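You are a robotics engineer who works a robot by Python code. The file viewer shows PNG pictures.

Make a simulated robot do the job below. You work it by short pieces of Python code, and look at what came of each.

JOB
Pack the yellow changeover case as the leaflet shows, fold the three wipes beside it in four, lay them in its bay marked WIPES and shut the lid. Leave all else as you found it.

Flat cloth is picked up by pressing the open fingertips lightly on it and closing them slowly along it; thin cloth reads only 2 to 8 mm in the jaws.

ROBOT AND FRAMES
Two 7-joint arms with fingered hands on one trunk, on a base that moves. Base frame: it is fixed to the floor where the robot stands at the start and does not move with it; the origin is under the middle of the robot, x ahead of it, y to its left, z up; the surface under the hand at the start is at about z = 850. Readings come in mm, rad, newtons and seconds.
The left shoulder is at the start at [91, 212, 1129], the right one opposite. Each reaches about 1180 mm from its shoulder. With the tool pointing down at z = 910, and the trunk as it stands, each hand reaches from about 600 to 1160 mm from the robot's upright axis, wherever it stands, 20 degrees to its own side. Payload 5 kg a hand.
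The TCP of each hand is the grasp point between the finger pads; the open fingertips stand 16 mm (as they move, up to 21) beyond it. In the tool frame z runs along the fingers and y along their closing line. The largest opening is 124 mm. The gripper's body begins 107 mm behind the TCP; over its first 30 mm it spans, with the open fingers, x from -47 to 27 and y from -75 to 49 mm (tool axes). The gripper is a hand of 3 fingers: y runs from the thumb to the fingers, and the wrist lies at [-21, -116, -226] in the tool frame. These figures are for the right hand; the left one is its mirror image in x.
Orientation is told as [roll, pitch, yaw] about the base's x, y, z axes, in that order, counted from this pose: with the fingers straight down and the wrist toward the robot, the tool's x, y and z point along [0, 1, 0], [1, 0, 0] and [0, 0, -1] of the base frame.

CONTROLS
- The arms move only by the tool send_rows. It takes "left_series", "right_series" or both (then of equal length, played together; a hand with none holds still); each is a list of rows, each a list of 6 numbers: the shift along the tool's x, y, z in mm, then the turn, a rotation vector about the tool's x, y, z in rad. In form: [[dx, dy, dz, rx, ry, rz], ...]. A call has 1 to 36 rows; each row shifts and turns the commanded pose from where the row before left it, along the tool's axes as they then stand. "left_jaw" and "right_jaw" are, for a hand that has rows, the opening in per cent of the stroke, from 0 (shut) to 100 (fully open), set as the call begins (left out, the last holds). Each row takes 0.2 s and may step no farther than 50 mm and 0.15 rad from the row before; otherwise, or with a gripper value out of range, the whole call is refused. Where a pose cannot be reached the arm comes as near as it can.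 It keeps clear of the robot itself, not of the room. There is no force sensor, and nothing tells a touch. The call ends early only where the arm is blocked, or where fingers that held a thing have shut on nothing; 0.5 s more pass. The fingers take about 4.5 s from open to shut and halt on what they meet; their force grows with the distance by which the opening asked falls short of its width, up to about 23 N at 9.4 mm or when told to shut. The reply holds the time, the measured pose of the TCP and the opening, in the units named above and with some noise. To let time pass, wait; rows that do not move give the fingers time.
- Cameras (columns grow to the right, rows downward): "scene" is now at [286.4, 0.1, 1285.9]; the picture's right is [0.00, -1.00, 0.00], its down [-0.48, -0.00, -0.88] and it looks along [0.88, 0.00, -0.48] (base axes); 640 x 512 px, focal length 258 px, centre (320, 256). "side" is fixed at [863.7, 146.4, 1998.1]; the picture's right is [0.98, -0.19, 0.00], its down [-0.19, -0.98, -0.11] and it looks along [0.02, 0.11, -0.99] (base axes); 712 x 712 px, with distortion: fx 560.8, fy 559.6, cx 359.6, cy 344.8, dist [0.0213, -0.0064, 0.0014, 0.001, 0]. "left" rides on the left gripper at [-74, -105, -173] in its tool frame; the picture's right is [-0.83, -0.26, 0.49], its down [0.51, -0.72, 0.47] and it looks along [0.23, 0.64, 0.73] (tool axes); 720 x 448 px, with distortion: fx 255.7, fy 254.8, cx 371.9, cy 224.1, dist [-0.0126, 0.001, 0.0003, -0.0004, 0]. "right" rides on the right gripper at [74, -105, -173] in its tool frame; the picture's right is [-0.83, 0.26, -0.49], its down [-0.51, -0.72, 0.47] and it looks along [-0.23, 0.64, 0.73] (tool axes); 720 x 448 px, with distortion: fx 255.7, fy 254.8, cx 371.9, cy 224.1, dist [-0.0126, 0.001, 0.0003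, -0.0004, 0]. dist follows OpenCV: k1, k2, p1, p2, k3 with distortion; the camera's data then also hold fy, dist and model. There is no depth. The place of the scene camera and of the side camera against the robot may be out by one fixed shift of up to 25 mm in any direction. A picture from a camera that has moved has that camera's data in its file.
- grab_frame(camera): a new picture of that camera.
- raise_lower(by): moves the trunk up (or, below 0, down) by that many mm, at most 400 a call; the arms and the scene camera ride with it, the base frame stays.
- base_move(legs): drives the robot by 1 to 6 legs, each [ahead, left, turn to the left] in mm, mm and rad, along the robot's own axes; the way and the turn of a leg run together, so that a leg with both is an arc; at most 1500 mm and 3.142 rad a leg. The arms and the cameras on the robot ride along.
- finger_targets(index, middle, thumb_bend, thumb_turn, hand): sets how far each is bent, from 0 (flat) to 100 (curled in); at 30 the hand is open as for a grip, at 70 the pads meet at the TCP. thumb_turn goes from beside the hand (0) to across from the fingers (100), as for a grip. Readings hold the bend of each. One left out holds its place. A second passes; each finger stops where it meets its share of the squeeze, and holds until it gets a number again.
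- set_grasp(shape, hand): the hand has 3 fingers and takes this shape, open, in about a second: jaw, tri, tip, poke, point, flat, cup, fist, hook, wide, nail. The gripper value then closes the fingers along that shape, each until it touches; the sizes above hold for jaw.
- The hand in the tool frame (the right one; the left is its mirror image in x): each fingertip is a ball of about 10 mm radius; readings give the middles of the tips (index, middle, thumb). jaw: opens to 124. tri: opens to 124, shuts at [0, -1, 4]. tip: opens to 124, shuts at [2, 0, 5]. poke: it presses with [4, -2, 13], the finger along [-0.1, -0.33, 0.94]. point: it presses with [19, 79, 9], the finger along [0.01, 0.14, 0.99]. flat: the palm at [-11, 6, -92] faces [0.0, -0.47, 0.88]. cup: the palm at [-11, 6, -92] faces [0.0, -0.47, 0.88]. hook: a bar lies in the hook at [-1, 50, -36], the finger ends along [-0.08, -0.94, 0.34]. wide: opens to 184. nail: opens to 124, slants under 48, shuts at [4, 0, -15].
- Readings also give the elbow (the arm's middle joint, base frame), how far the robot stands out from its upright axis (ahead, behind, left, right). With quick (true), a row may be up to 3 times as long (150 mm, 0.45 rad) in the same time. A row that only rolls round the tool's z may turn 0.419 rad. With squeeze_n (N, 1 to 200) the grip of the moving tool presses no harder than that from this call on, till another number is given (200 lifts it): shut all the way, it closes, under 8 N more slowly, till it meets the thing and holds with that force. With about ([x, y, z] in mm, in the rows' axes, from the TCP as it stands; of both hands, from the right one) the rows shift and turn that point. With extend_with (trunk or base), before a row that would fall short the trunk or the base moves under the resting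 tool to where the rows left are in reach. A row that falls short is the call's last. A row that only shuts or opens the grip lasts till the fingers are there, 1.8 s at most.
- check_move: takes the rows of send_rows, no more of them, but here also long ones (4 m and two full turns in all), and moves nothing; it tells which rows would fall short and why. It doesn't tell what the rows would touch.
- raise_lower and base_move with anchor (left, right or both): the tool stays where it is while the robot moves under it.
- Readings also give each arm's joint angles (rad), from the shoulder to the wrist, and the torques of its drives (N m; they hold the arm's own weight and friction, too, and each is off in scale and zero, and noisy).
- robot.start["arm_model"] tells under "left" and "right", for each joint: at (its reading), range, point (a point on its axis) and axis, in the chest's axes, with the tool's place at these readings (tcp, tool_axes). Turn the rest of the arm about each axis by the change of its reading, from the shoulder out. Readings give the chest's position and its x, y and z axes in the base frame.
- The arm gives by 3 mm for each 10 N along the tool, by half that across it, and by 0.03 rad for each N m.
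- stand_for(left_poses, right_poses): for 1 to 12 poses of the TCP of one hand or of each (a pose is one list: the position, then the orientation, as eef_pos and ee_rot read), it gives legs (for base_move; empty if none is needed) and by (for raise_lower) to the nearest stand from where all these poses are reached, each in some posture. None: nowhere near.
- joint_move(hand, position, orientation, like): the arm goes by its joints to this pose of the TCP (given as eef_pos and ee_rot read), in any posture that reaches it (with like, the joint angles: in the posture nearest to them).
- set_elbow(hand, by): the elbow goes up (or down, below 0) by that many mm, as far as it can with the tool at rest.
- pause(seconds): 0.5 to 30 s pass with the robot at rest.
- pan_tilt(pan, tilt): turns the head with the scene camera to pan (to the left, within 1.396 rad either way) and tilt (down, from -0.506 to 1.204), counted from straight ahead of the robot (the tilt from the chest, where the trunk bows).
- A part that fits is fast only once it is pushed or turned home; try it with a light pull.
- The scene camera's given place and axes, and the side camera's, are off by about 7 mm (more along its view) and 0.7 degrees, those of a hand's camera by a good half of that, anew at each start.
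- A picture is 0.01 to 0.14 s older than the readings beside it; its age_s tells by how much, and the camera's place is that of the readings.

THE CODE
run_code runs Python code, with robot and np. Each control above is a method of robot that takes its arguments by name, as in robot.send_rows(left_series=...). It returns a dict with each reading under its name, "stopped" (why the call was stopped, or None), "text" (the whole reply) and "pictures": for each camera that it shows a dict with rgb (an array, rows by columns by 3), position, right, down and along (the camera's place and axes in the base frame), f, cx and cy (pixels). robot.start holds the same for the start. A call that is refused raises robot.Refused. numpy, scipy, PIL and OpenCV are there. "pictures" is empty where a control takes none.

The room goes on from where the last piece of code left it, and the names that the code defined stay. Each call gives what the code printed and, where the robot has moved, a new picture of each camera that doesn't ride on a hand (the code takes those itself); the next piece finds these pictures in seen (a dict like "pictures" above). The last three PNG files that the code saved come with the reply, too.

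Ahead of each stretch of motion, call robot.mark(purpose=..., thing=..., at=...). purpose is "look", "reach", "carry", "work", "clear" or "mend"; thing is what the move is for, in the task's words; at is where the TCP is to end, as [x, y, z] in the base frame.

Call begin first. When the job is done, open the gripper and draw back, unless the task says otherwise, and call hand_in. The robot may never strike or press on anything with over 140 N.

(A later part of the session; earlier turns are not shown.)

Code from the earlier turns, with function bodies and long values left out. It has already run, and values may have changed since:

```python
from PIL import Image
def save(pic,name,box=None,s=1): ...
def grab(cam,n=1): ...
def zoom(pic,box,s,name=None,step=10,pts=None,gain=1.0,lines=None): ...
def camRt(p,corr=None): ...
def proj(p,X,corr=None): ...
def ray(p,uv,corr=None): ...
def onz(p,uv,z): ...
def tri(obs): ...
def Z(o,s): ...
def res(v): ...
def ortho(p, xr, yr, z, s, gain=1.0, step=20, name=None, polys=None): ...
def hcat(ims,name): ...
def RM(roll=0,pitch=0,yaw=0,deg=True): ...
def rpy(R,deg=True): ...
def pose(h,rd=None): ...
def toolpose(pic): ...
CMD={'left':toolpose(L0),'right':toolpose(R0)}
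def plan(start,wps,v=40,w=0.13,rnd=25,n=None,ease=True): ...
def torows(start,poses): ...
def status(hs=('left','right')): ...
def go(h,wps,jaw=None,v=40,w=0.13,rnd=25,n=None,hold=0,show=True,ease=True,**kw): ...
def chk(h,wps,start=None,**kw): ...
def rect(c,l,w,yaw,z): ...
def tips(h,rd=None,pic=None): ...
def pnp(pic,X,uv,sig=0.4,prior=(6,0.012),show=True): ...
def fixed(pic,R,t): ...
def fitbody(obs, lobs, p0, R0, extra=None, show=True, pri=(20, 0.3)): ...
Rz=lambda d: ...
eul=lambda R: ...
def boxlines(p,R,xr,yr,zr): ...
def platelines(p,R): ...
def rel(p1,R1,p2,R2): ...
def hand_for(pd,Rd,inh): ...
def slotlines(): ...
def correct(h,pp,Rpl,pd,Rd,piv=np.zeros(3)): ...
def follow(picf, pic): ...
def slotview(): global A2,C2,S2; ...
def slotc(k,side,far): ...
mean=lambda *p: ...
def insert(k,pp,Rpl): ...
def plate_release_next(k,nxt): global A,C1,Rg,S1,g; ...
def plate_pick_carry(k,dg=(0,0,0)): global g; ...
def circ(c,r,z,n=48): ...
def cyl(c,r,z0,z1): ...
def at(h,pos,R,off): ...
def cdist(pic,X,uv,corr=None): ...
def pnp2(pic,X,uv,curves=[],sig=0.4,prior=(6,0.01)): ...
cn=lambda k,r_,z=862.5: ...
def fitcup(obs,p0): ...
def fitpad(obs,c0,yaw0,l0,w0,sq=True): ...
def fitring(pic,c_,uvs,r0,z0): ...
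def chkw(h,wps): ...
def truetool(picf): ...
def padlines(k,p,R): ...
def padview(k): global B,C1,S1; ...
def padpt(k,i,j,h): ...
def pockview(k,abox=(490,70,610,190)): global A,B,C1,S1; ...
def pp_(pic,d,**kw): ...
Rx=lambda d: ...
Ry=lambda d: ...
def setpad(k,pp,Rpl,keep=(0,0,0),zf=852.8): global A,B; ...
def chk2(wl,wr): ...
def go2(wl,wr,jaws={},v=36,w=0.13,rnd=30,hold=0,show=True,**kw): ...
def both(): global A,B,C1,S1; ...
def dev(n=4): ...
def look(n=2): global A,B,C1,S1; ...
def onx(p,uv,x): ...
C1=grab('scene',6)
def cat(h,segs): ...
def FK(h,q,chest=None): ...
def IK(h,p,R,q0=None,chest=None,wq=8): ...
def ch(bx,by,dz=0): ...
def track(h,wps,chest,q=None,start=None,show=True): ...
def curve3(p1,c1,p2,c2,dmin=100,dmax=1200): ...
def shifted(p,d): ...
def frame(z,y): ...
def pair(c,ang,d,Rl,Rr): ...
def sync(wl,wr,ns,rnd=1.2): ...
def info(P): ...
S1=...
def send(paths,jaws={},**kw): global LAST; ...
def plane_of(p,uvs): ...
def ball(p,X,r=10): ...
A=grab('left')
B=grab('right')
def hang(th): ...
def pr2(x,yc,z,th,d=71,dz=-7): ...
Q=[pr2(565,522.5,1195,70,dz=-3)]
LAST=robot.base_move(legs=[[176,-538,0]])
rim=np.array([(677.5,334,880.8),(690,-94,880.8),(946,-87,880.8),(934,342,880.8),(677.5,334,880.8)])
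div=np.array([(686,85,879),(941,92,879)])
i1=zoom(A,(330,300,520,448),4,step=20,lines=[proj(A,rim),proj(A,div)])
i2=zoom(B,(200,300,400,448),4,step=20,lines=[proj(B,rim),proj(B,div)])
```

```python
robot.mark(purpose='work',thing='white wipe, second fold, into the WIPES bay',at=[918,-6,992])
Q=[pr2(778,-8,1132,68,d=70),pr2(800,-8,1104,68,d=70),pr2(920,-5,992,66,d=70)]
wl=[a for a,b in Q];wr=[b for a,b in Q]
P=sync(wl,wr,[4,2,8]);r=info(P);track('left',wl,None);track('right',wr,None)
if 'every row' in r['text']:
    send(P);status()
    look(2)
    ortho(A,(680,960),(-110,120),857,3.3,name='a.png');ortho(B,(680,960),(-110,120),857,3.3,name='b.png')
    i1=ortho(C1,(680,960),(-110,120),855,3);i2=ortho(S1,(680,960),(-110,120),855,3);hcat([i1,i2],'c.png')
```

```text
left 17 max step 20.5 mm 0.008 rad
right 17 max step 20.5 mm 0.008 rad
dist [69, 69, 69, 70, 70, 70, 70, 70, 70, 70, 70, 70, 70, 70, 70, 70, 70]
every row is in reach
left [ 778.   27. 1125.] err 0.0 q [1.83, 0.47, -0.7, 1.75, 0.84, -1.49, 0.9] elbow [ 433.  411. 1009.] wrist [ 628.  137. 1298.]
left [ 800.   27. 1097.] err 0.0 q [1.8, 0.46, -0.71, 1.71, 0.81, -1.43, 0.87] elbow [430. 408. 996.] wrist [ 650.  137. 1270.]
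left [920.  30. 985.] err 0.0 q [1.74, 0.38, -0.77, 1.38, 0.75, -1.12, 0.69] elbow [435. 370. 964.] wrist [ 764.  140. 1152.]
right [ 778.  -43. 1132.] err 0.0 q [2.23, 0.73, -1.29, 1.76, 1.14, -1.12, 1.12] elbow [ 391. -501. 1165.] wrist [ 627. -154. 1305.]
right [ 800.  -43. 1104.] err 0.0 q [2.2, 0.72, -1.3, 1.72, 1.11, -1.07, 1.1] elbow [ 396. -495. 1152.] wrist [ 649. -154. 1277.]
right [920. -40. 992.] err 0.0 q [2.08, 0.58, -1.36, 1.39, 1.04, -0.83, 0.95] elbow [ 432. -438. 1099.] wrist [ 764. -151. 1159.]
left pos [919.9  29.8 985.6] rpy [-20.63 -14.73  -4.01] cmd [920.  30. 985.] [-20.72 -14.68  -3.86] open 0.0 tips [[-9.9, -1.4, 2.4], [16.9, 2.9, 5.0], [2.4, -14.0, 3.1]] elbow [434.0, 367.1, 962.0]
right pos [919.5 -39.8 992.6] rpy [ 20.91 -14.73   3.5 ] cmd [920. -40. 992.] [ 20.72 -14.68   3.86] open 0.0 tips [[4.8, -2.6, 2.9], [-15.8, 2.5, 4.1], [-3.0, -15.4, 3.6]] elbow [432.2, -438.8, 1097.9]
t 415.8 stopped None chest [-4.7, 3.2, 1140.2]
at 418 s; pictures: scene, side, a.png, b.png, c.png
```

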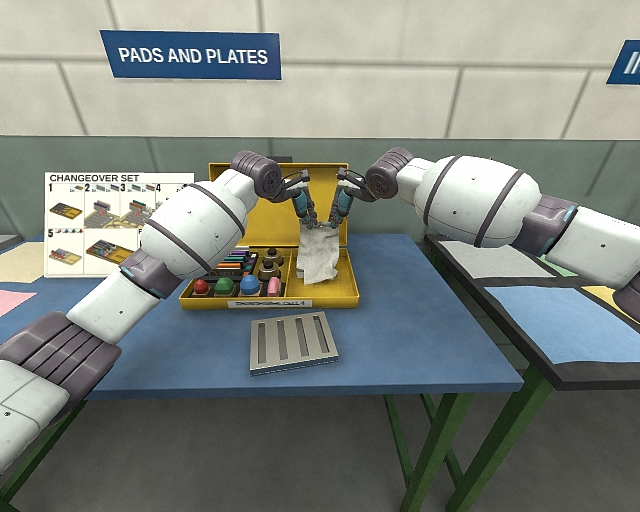

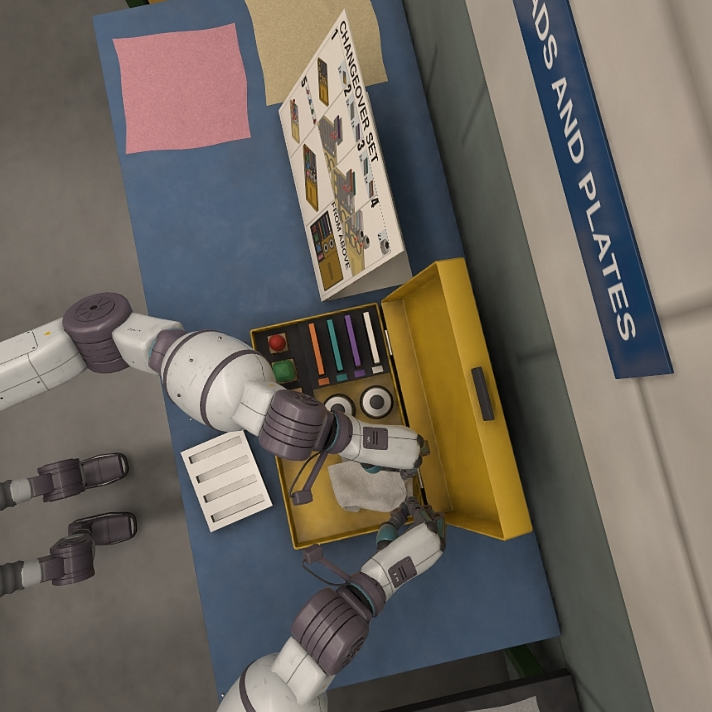

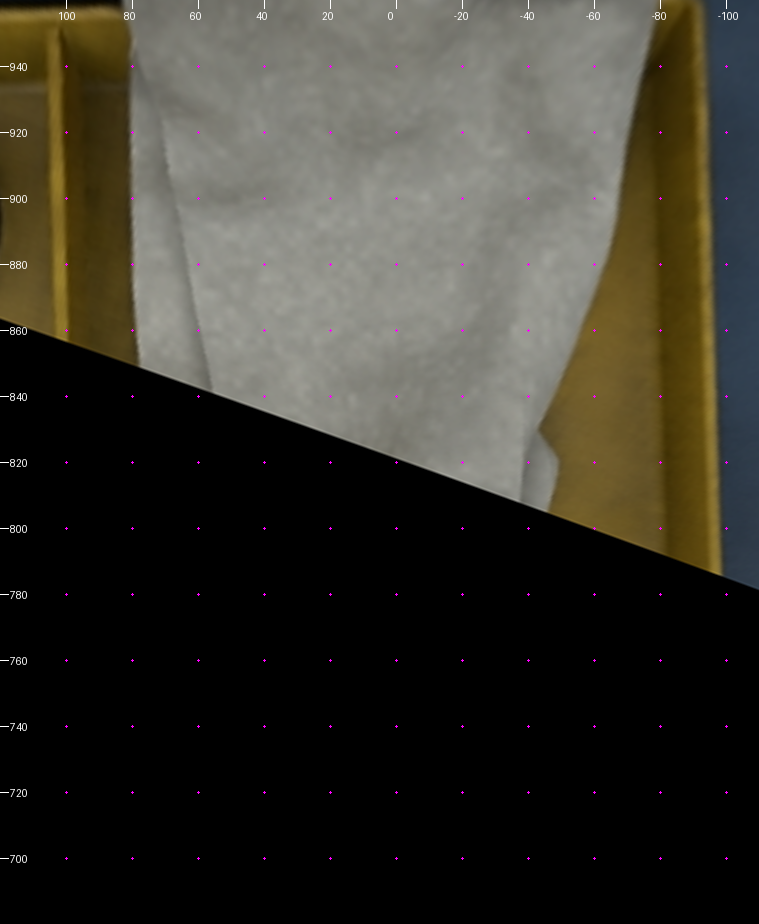

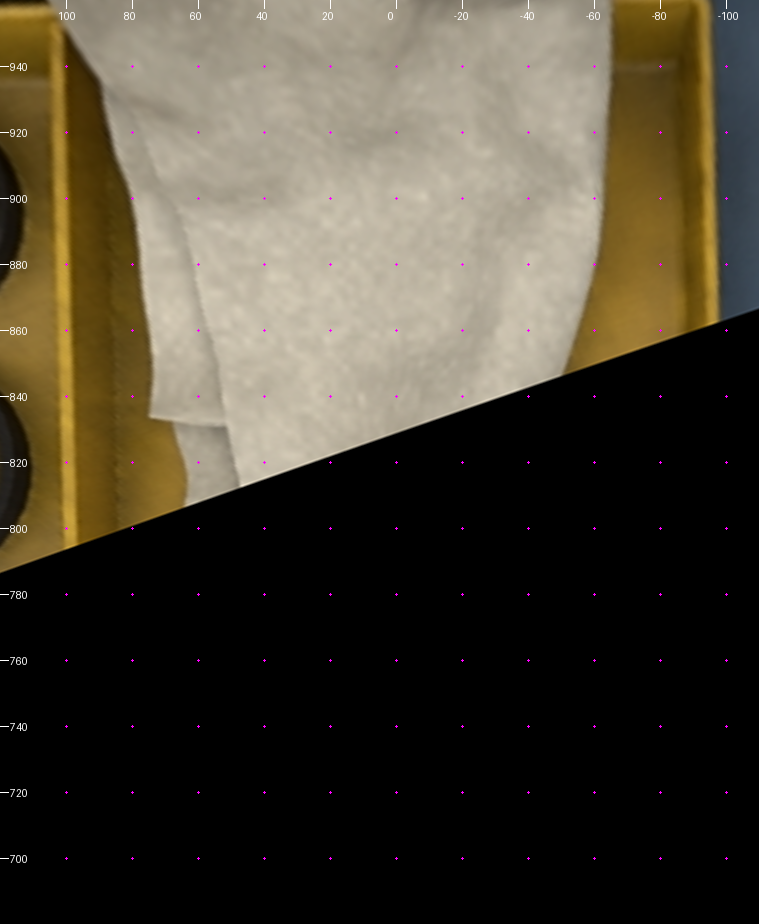

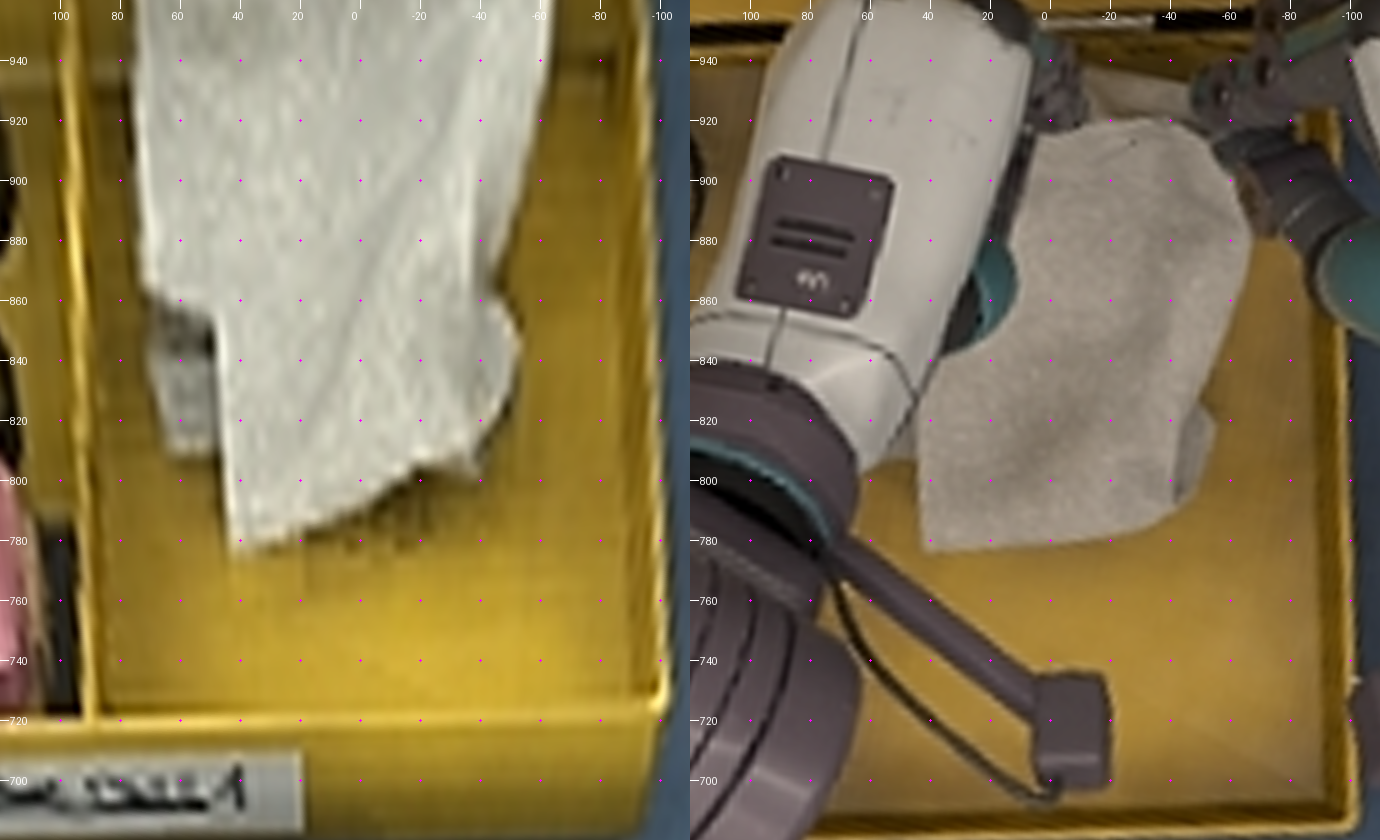

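```python
robot.mark(purpose='work',thing='white wipe, second fold, into the WIPES bay',at=[806,-4,890])
Q=[pr2(862,-4,955,62,d=70,dz=-4),pr2(806,-4,891,55,d=70,dz=-2)]
wl=[a for a,b in Q];wr=[b for a,b in Q]
P=sync(wl,wr,[4,5]);r=info(P);track('left',wl,None);track('right',wr,None)
if 'every row' in r['text']:
    send(P);status();print(dev(2))
    look(2)
    zoom(A,(280,150,560,400),3.6,'a.png',step=0);zoom(B,(180,150,460,400),3.6,'b.png',step=0)
    i1=zoom(C1,(280,230,370,310),8,step=0);i2=ortho(S1,(680,960),(-110,120),860,3);hcat([i1,i2],'c.png')
```

```text
left 12 max step 15.9 mm 0.023 rad
right 12 max step 16.3 mm 0.023 rad
dist [70, 70, 70, 70, 70, 70, 70, 70, 70, 70, 70, 70]
every row is in reach
left [862.  31. 951.] err 0.0 q [1.59, 0.46, -0.75, 1.62, 0.63, -1.11, 0.79] elbow [395. 405. 913.] wrist [ 694.  141. 1107.]
left [806.  31. 889.] err 0.0 q [1.4, 0.52, -0.74, 1.82, 0.43, -1.0, 0.88] elbow [335. 434. 851.] wrist [ 621.  141. 1023.]
right [862. -39. 955.] err 0.0 q [1.98, 0.68, -1.35, 1.63, 0.81, -0.83, 1.14] elbow [ 403. -480. 1065.] wrist [ 694. -150. 1111.]
right [806. -39. 891.] err 0.0 q [1.8, 0.76, -1.31, 1.83, 0.44, -0.81, 1.34] elbow [ 364. -510. 1004.] wrist [ 620. -150. 1025.]
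left pos [806.3  31.2 889.3] rpy [-19.88 -25.5   -4.13] cmd [806.  31. 889.] [-19.9  -25.66  -4.14] open 0.0 tips [[-9.9, -1.4, 2.4], [16.9, 2.9, 5.0], [2.4, -14.0, 3.1]] elbow [338.0, 438.1, 856.9]
right pos [806.6 -38.7 891.8] rpy [ 20.23 -25.78   3.9 ] cmd [806. -39. 891.] [ 19.9  -25.66   4.14] open 0.0 tips [[6.1, -3.4, 2.1], [-15.8, 2.5, 4.1], [-3.0, -15.4, 3.6]] elbow [365.1, -510.8, 1008.2]
t 420.9 stopped None chest [-4.5, 3.2, 1139.7]
{'left': array([0.5 , 0.1 , 0.02]), 'right': array([0.79, 0.17, 0.77])}
at 429 s; pictures: scene, side, a.png, b.png, c.png
```

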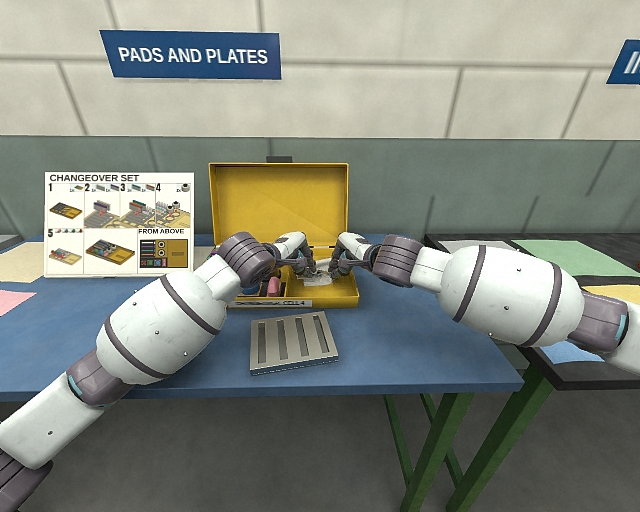

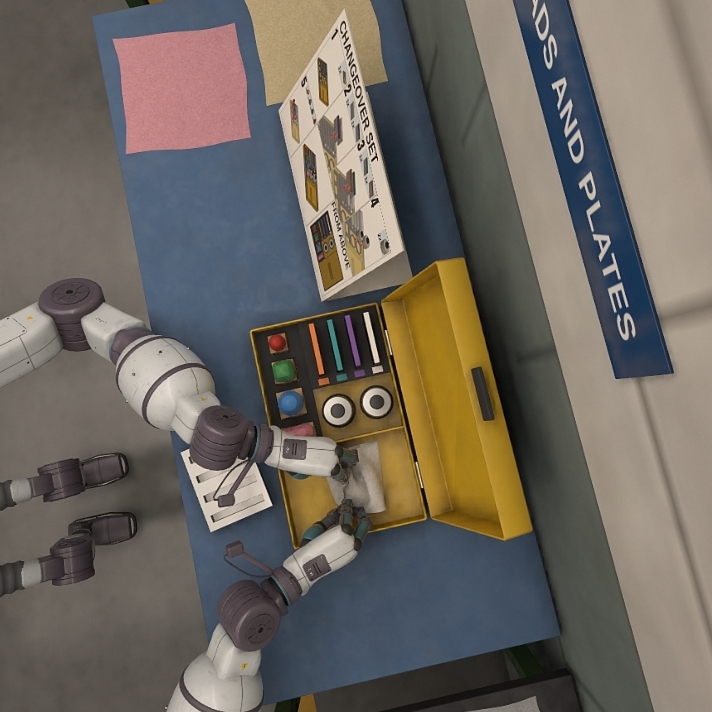

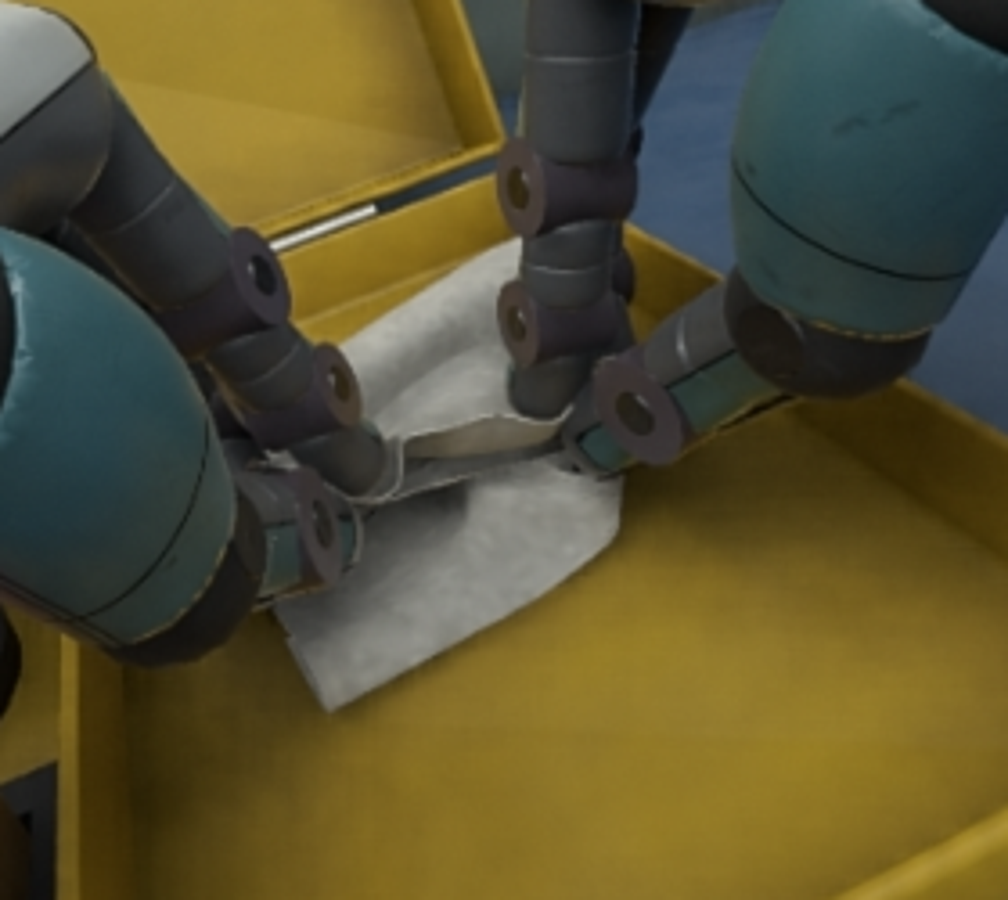

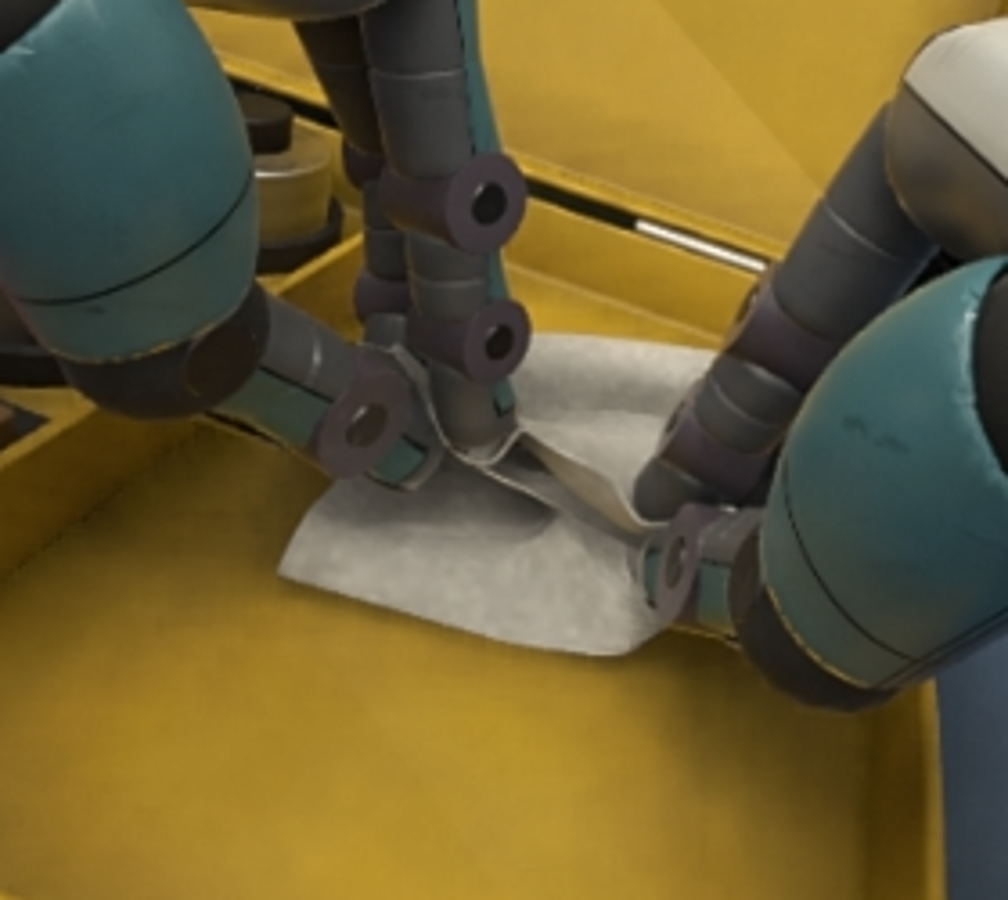

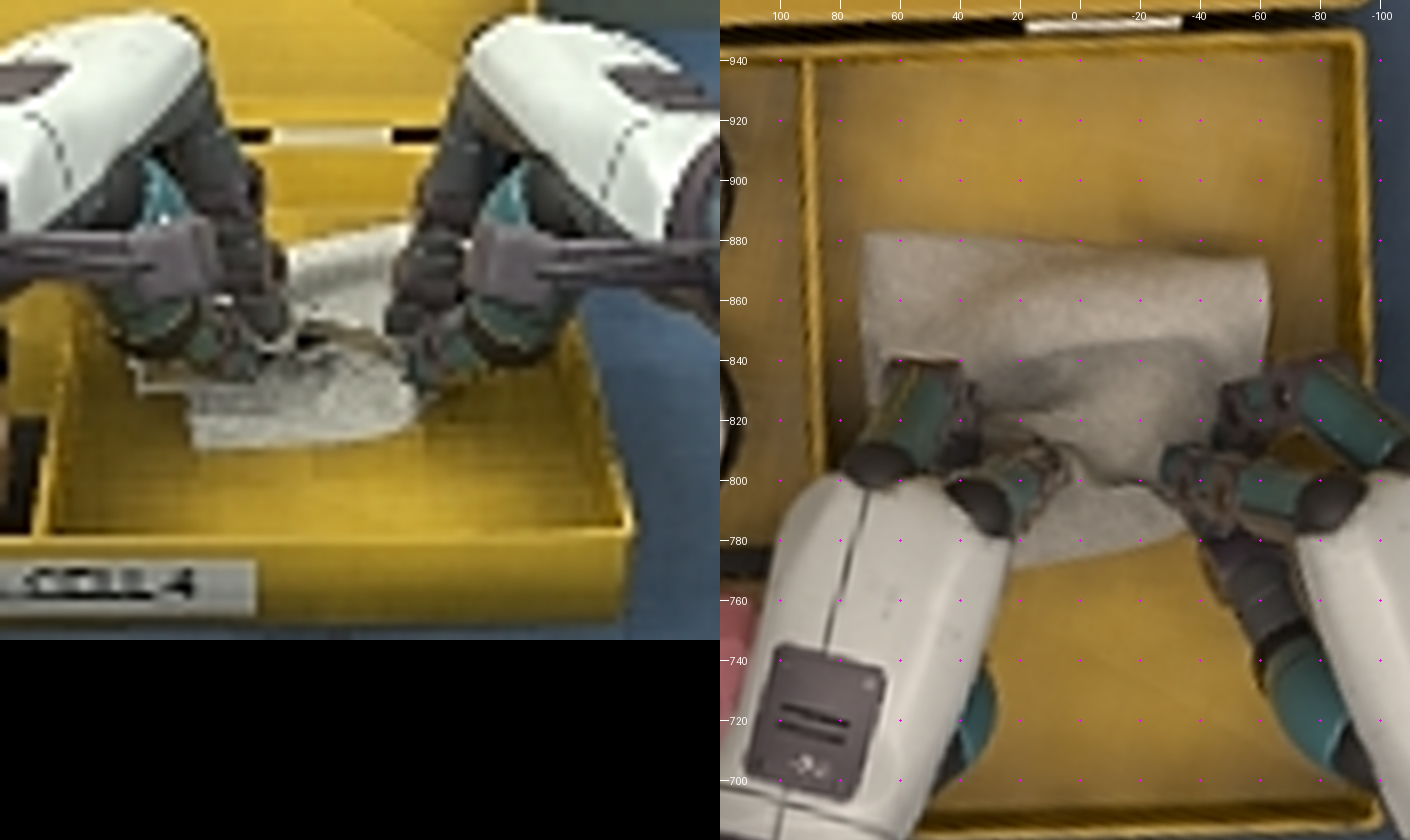

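```python
a,b=pr2(783,-3,889,55,d=70,dz=-3)
P=sync([a],[b],[3],rnd=0.7)
send(P)
S1=grab('side');i0=ortho(S1,(680,960),(-110,120),860,3)
robot.mark(purpose='clear',thing='white wipe',at=[700,-3,1010])
a1,b1=pr2(770,-3,905,55,d=74,dz=-3);a2,b2=pr2(745,-3,960,55,d=110,dz=0);a3,b3=pr2(700,-3,1020,50,d=200,dz=0)
P=sync([a1,a2,a3],[b1,b2,b3],[3,3,3])
for h in P: P[h]=[CMD[h]]*4+P[h]
send(P,{'left':20,'right':20});status()
look(2)
hcat([i0,ortho(S1,(680,960),(-110,120),860,3)],'c.png')
zoom(A,(330,150,560,400),4,'a.png',step=0);zoom(B,(180,150,410,400),4,'b.png',step=0)
```

```text
left pos [ 700.2   97.2 1020.8] rpy [-19.6  -30.48  -4.3 ] cmd [ 700.   97. 1020.] [-19.48 -30.64  -4.34] open 27.1 tips [[-7.9, 22.0, 4.8], [16.0, 22.6, 3.9], [-0.5, -24.0, 2.9]] elbow [301.0, 522.0, 901.1]
right pos [ 700.8 -103.5 1020.3] rpy [ 19.71 -30.48   3.95] cmd [ 700. -103. 1020.] [ 19.48 -30.64   4.34] open 25.1 tips [[8.6, 21.9, 4.4], [-14.5, 22.2, 4.6], [-0.2, -24.1, 3.9]] elbow [290.0, -594.9, 1067.1]
t 436.1 stopped None chest [-4.3, 3.0, 1139.8]
at 436 s; pictures: scene, side, c.png, a.png, b.png
```

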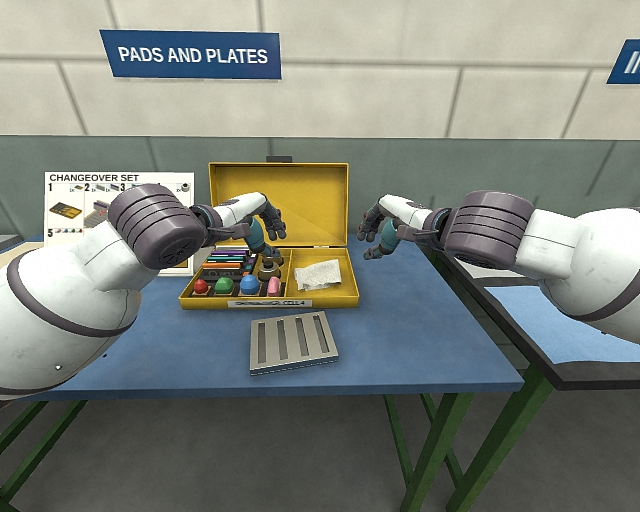

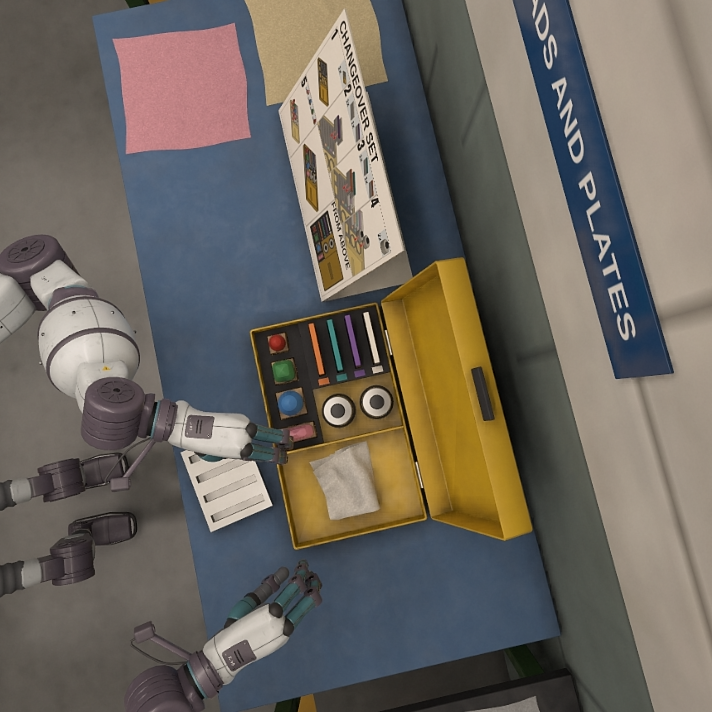

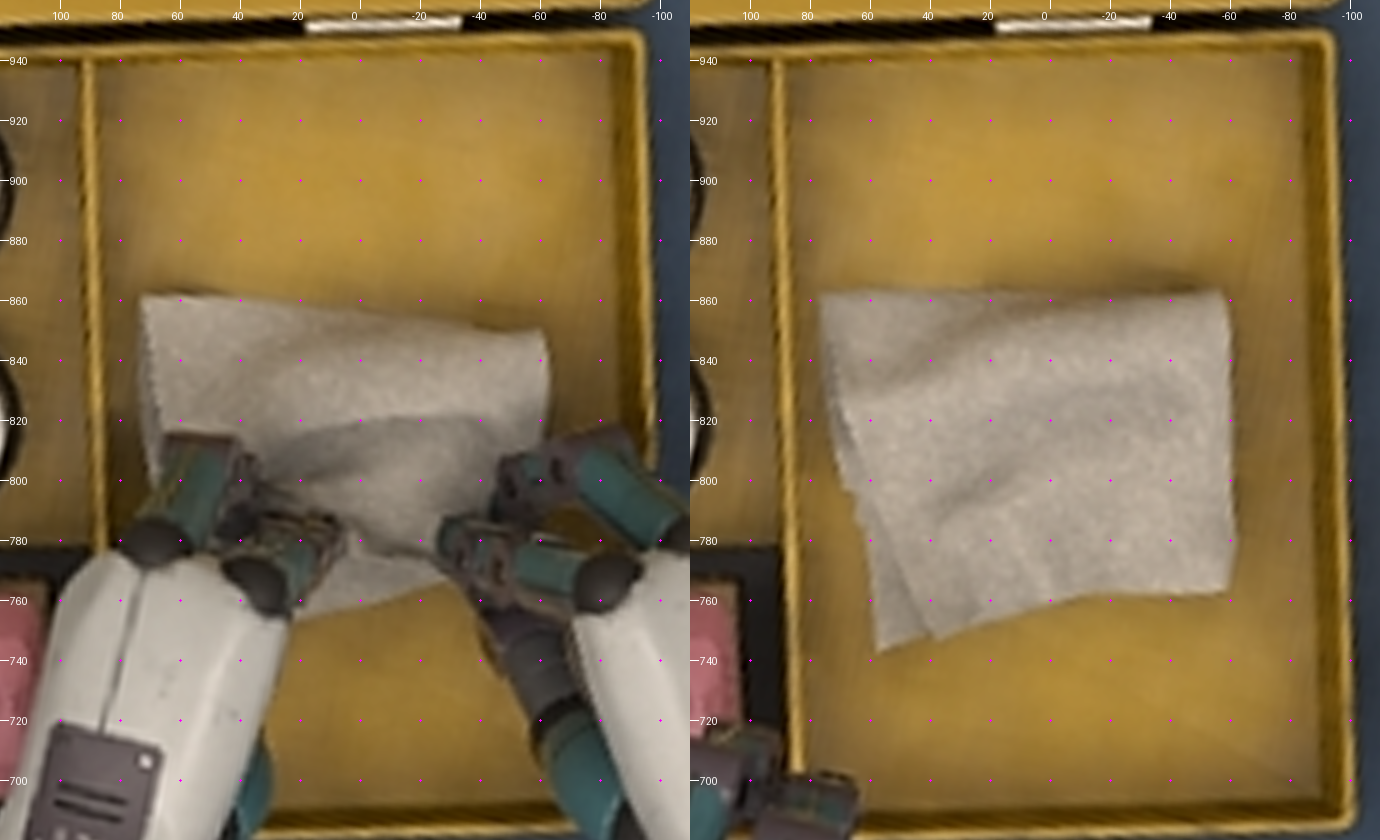

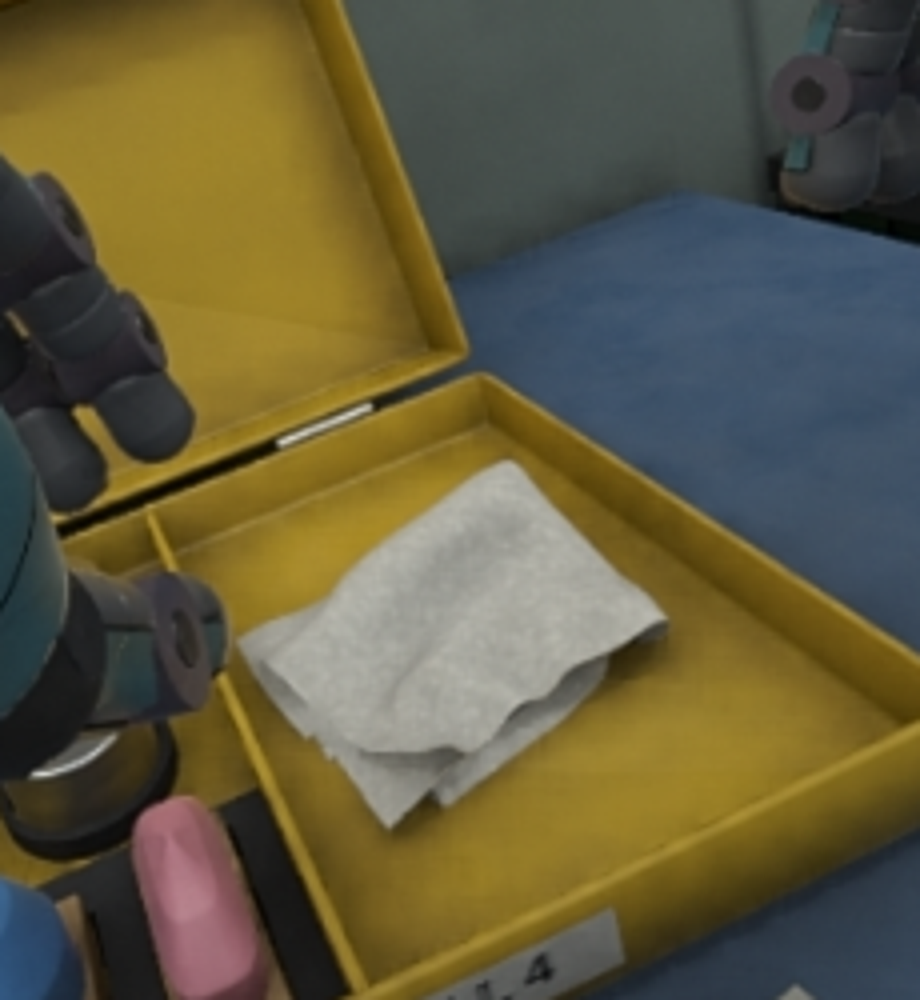

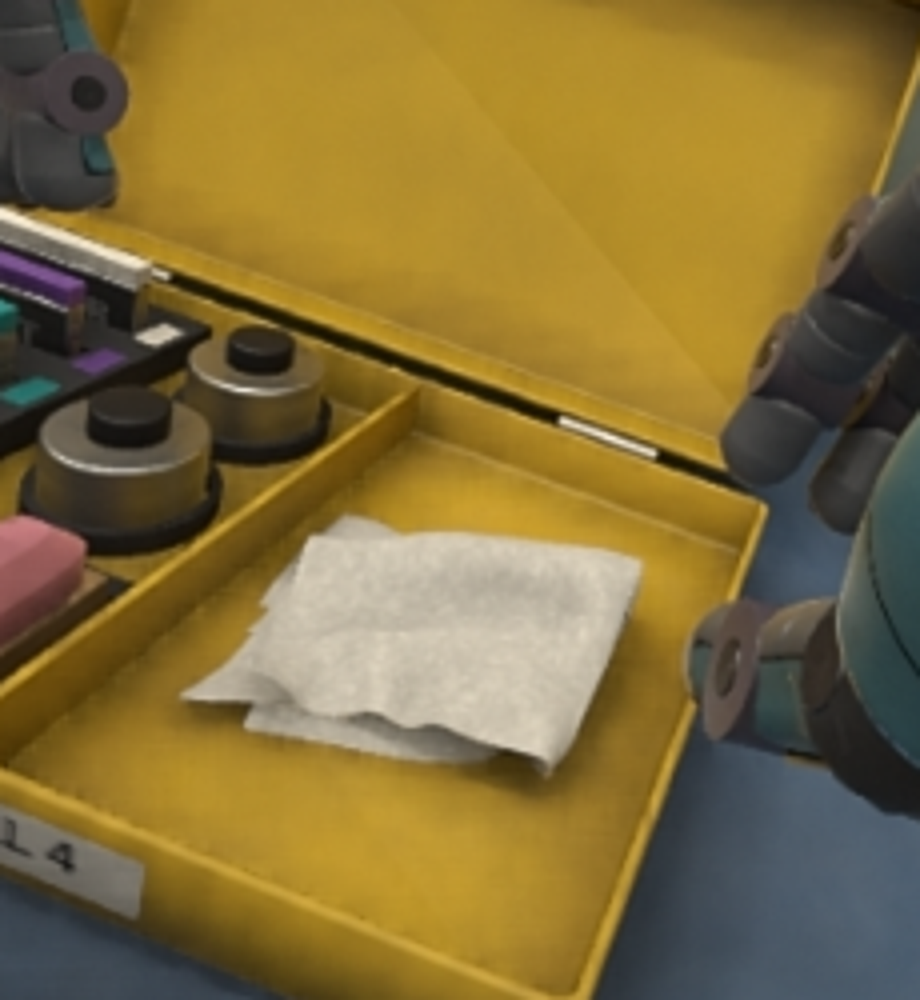

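```python
look(5)
i1=ortho(A,(720,900),(-85,100),856,4.5,step=20);i2=ortho(B,(720,900),(-85,100),858,4.5,step=20);hcat([i1,i2],'a.png')
def Zp(u,v,o,s): return (o[0]+u/s,o[1]+v/s)
oa=(330,150);ob=(180,150)
for nm,a,b in [('fold R top',(510,460),(640,562)),('front R',(668,618),(552,760)),('D',(392,828),(183,697)),('B',(447,807),(246,725)),('inner fold L',(265,665),(310,537)),('outer fold L',(240,640),(345,517)),('step1',(310,735),(261,605)),('step2',(328,757),(250,635))]:
    print(nm,tri([(A,Zp(*a,oa,4)),(B,Zp(*b,ob,4))]),onz(B,Zp(*b,ob,4),858))
```

```text
fold R top [867.67 -51.15 883.65] [907.76 -45.11 858.  ]
front R [777.38 -56.03 862.95] [784.66 -54.83 858.  ]
D [753.66  61.5  852.27] [751.26  59.22 858.  ]
B [758.67  41.48 845.68] [750.9  36.2 858. ]
inner fold L [840.81  76.34 856.47] [842.36  76.74 858.  ]
outer fold L [874.28  80.52 845.36] [861.77  73.61 858.  ]
step1 [806.24  71.64 848.59] [799.23  66.89 858.  ]
step2 [797.8   68.75 843.12] [784.61  60.33 858.  ]
at 436 s; pictures: a.png
```

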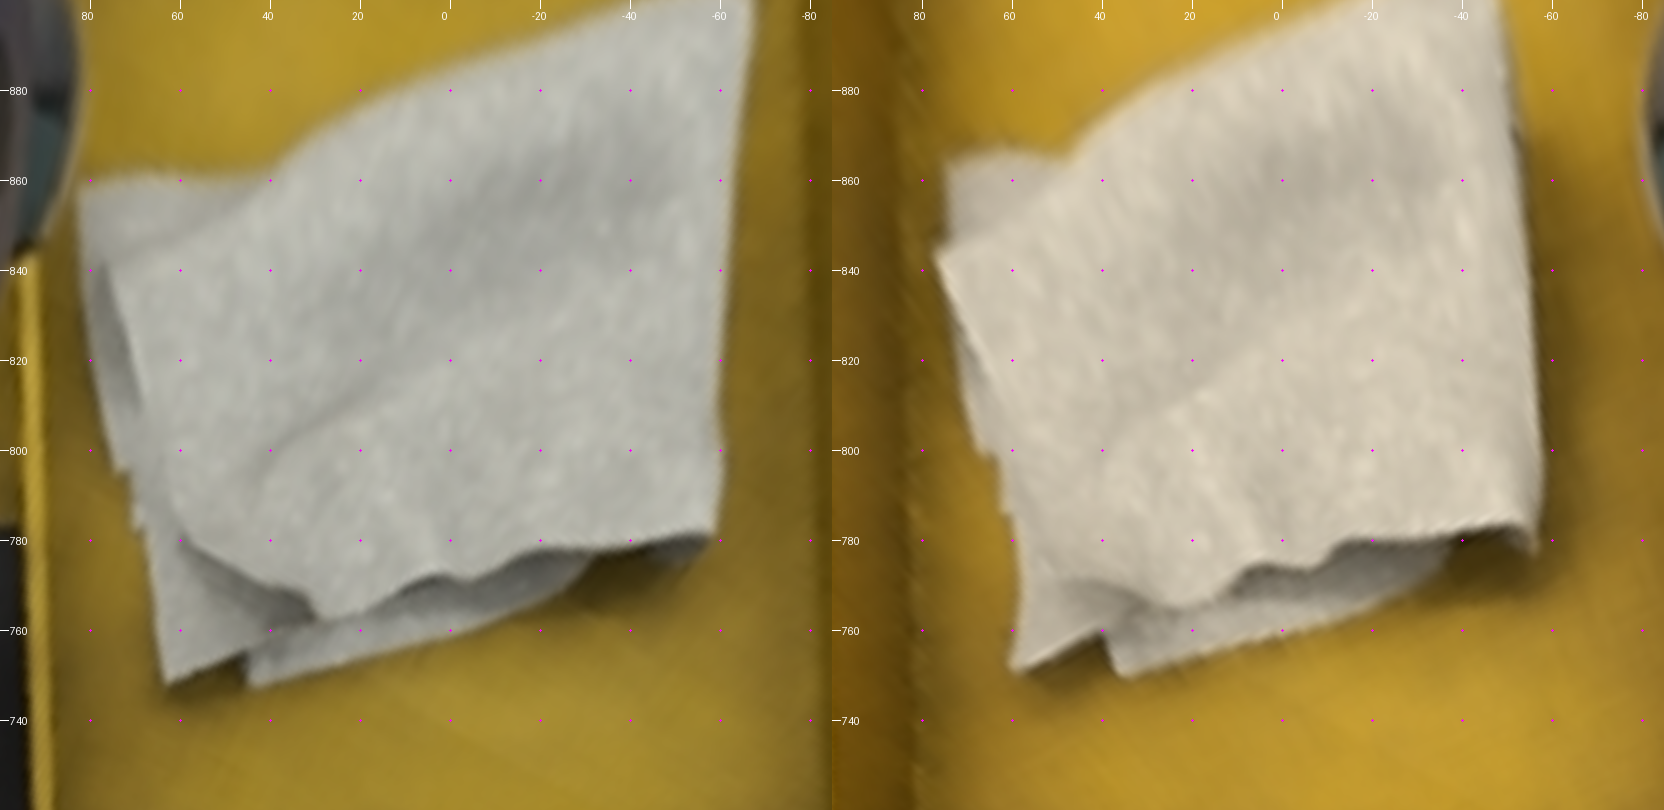

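```python
robot.mark(purpose='reach',thing='pink wipe',at=[530,885,866])
LAST=robot.base_move(legs=[[-174,875,-0.004]])
print(LAST['stopped'],LAST['robot x, y, heading'])
for h in ('left','right'): CMD[h]=toolpose(grab(h,3))
status()
look(3)
ortho(S1,(430,800),(720,1060),847,2.6,name='c.png')
i1=ortho(A,(430,800),(720,1060),848,2.2);i2=ortho(B,(430,800),(720,1060),850,2.2);hcat([i1,i2],'a.png')
ortho(C1,(430,800),(720,1060),848,2.6,name='b.png')
```

```text
None [-251.0, 862.1, -0.009]
left pos [ 527.1  954.2 1021. ] rpy [-19.6  -30.48  -4.7 ] cmd [ 527.14  954.1  1020.14] [-19.53 -30.49  -4.8 ] open 27.1 tips [[-7.9, 22.0, 4.8], [16.0, 22.6, 3.9], [-0.5, -24.0, 2.9]] elbow [132.0, 1381.0, 901.1]
right pos [ 525.9  753.1 1020.7] rpy [ 19.71 -30.6    3.61] cmd [ 526.17  753.22 1020.42] [ 19.71 -30.53   3.6 ] open 25.1 tips [[8.6, 21.9, 4.4], [-14.5, 22.2, 4.6], [-0.2, -24.1, 3.9]] elbow [112.1, 263.9, 1066.9]
t 443.9 stopped None chest [-178.0, 865.3, 1139.6]
at 444 s; pictures: scene, side, c.png, a.png, b.png
```

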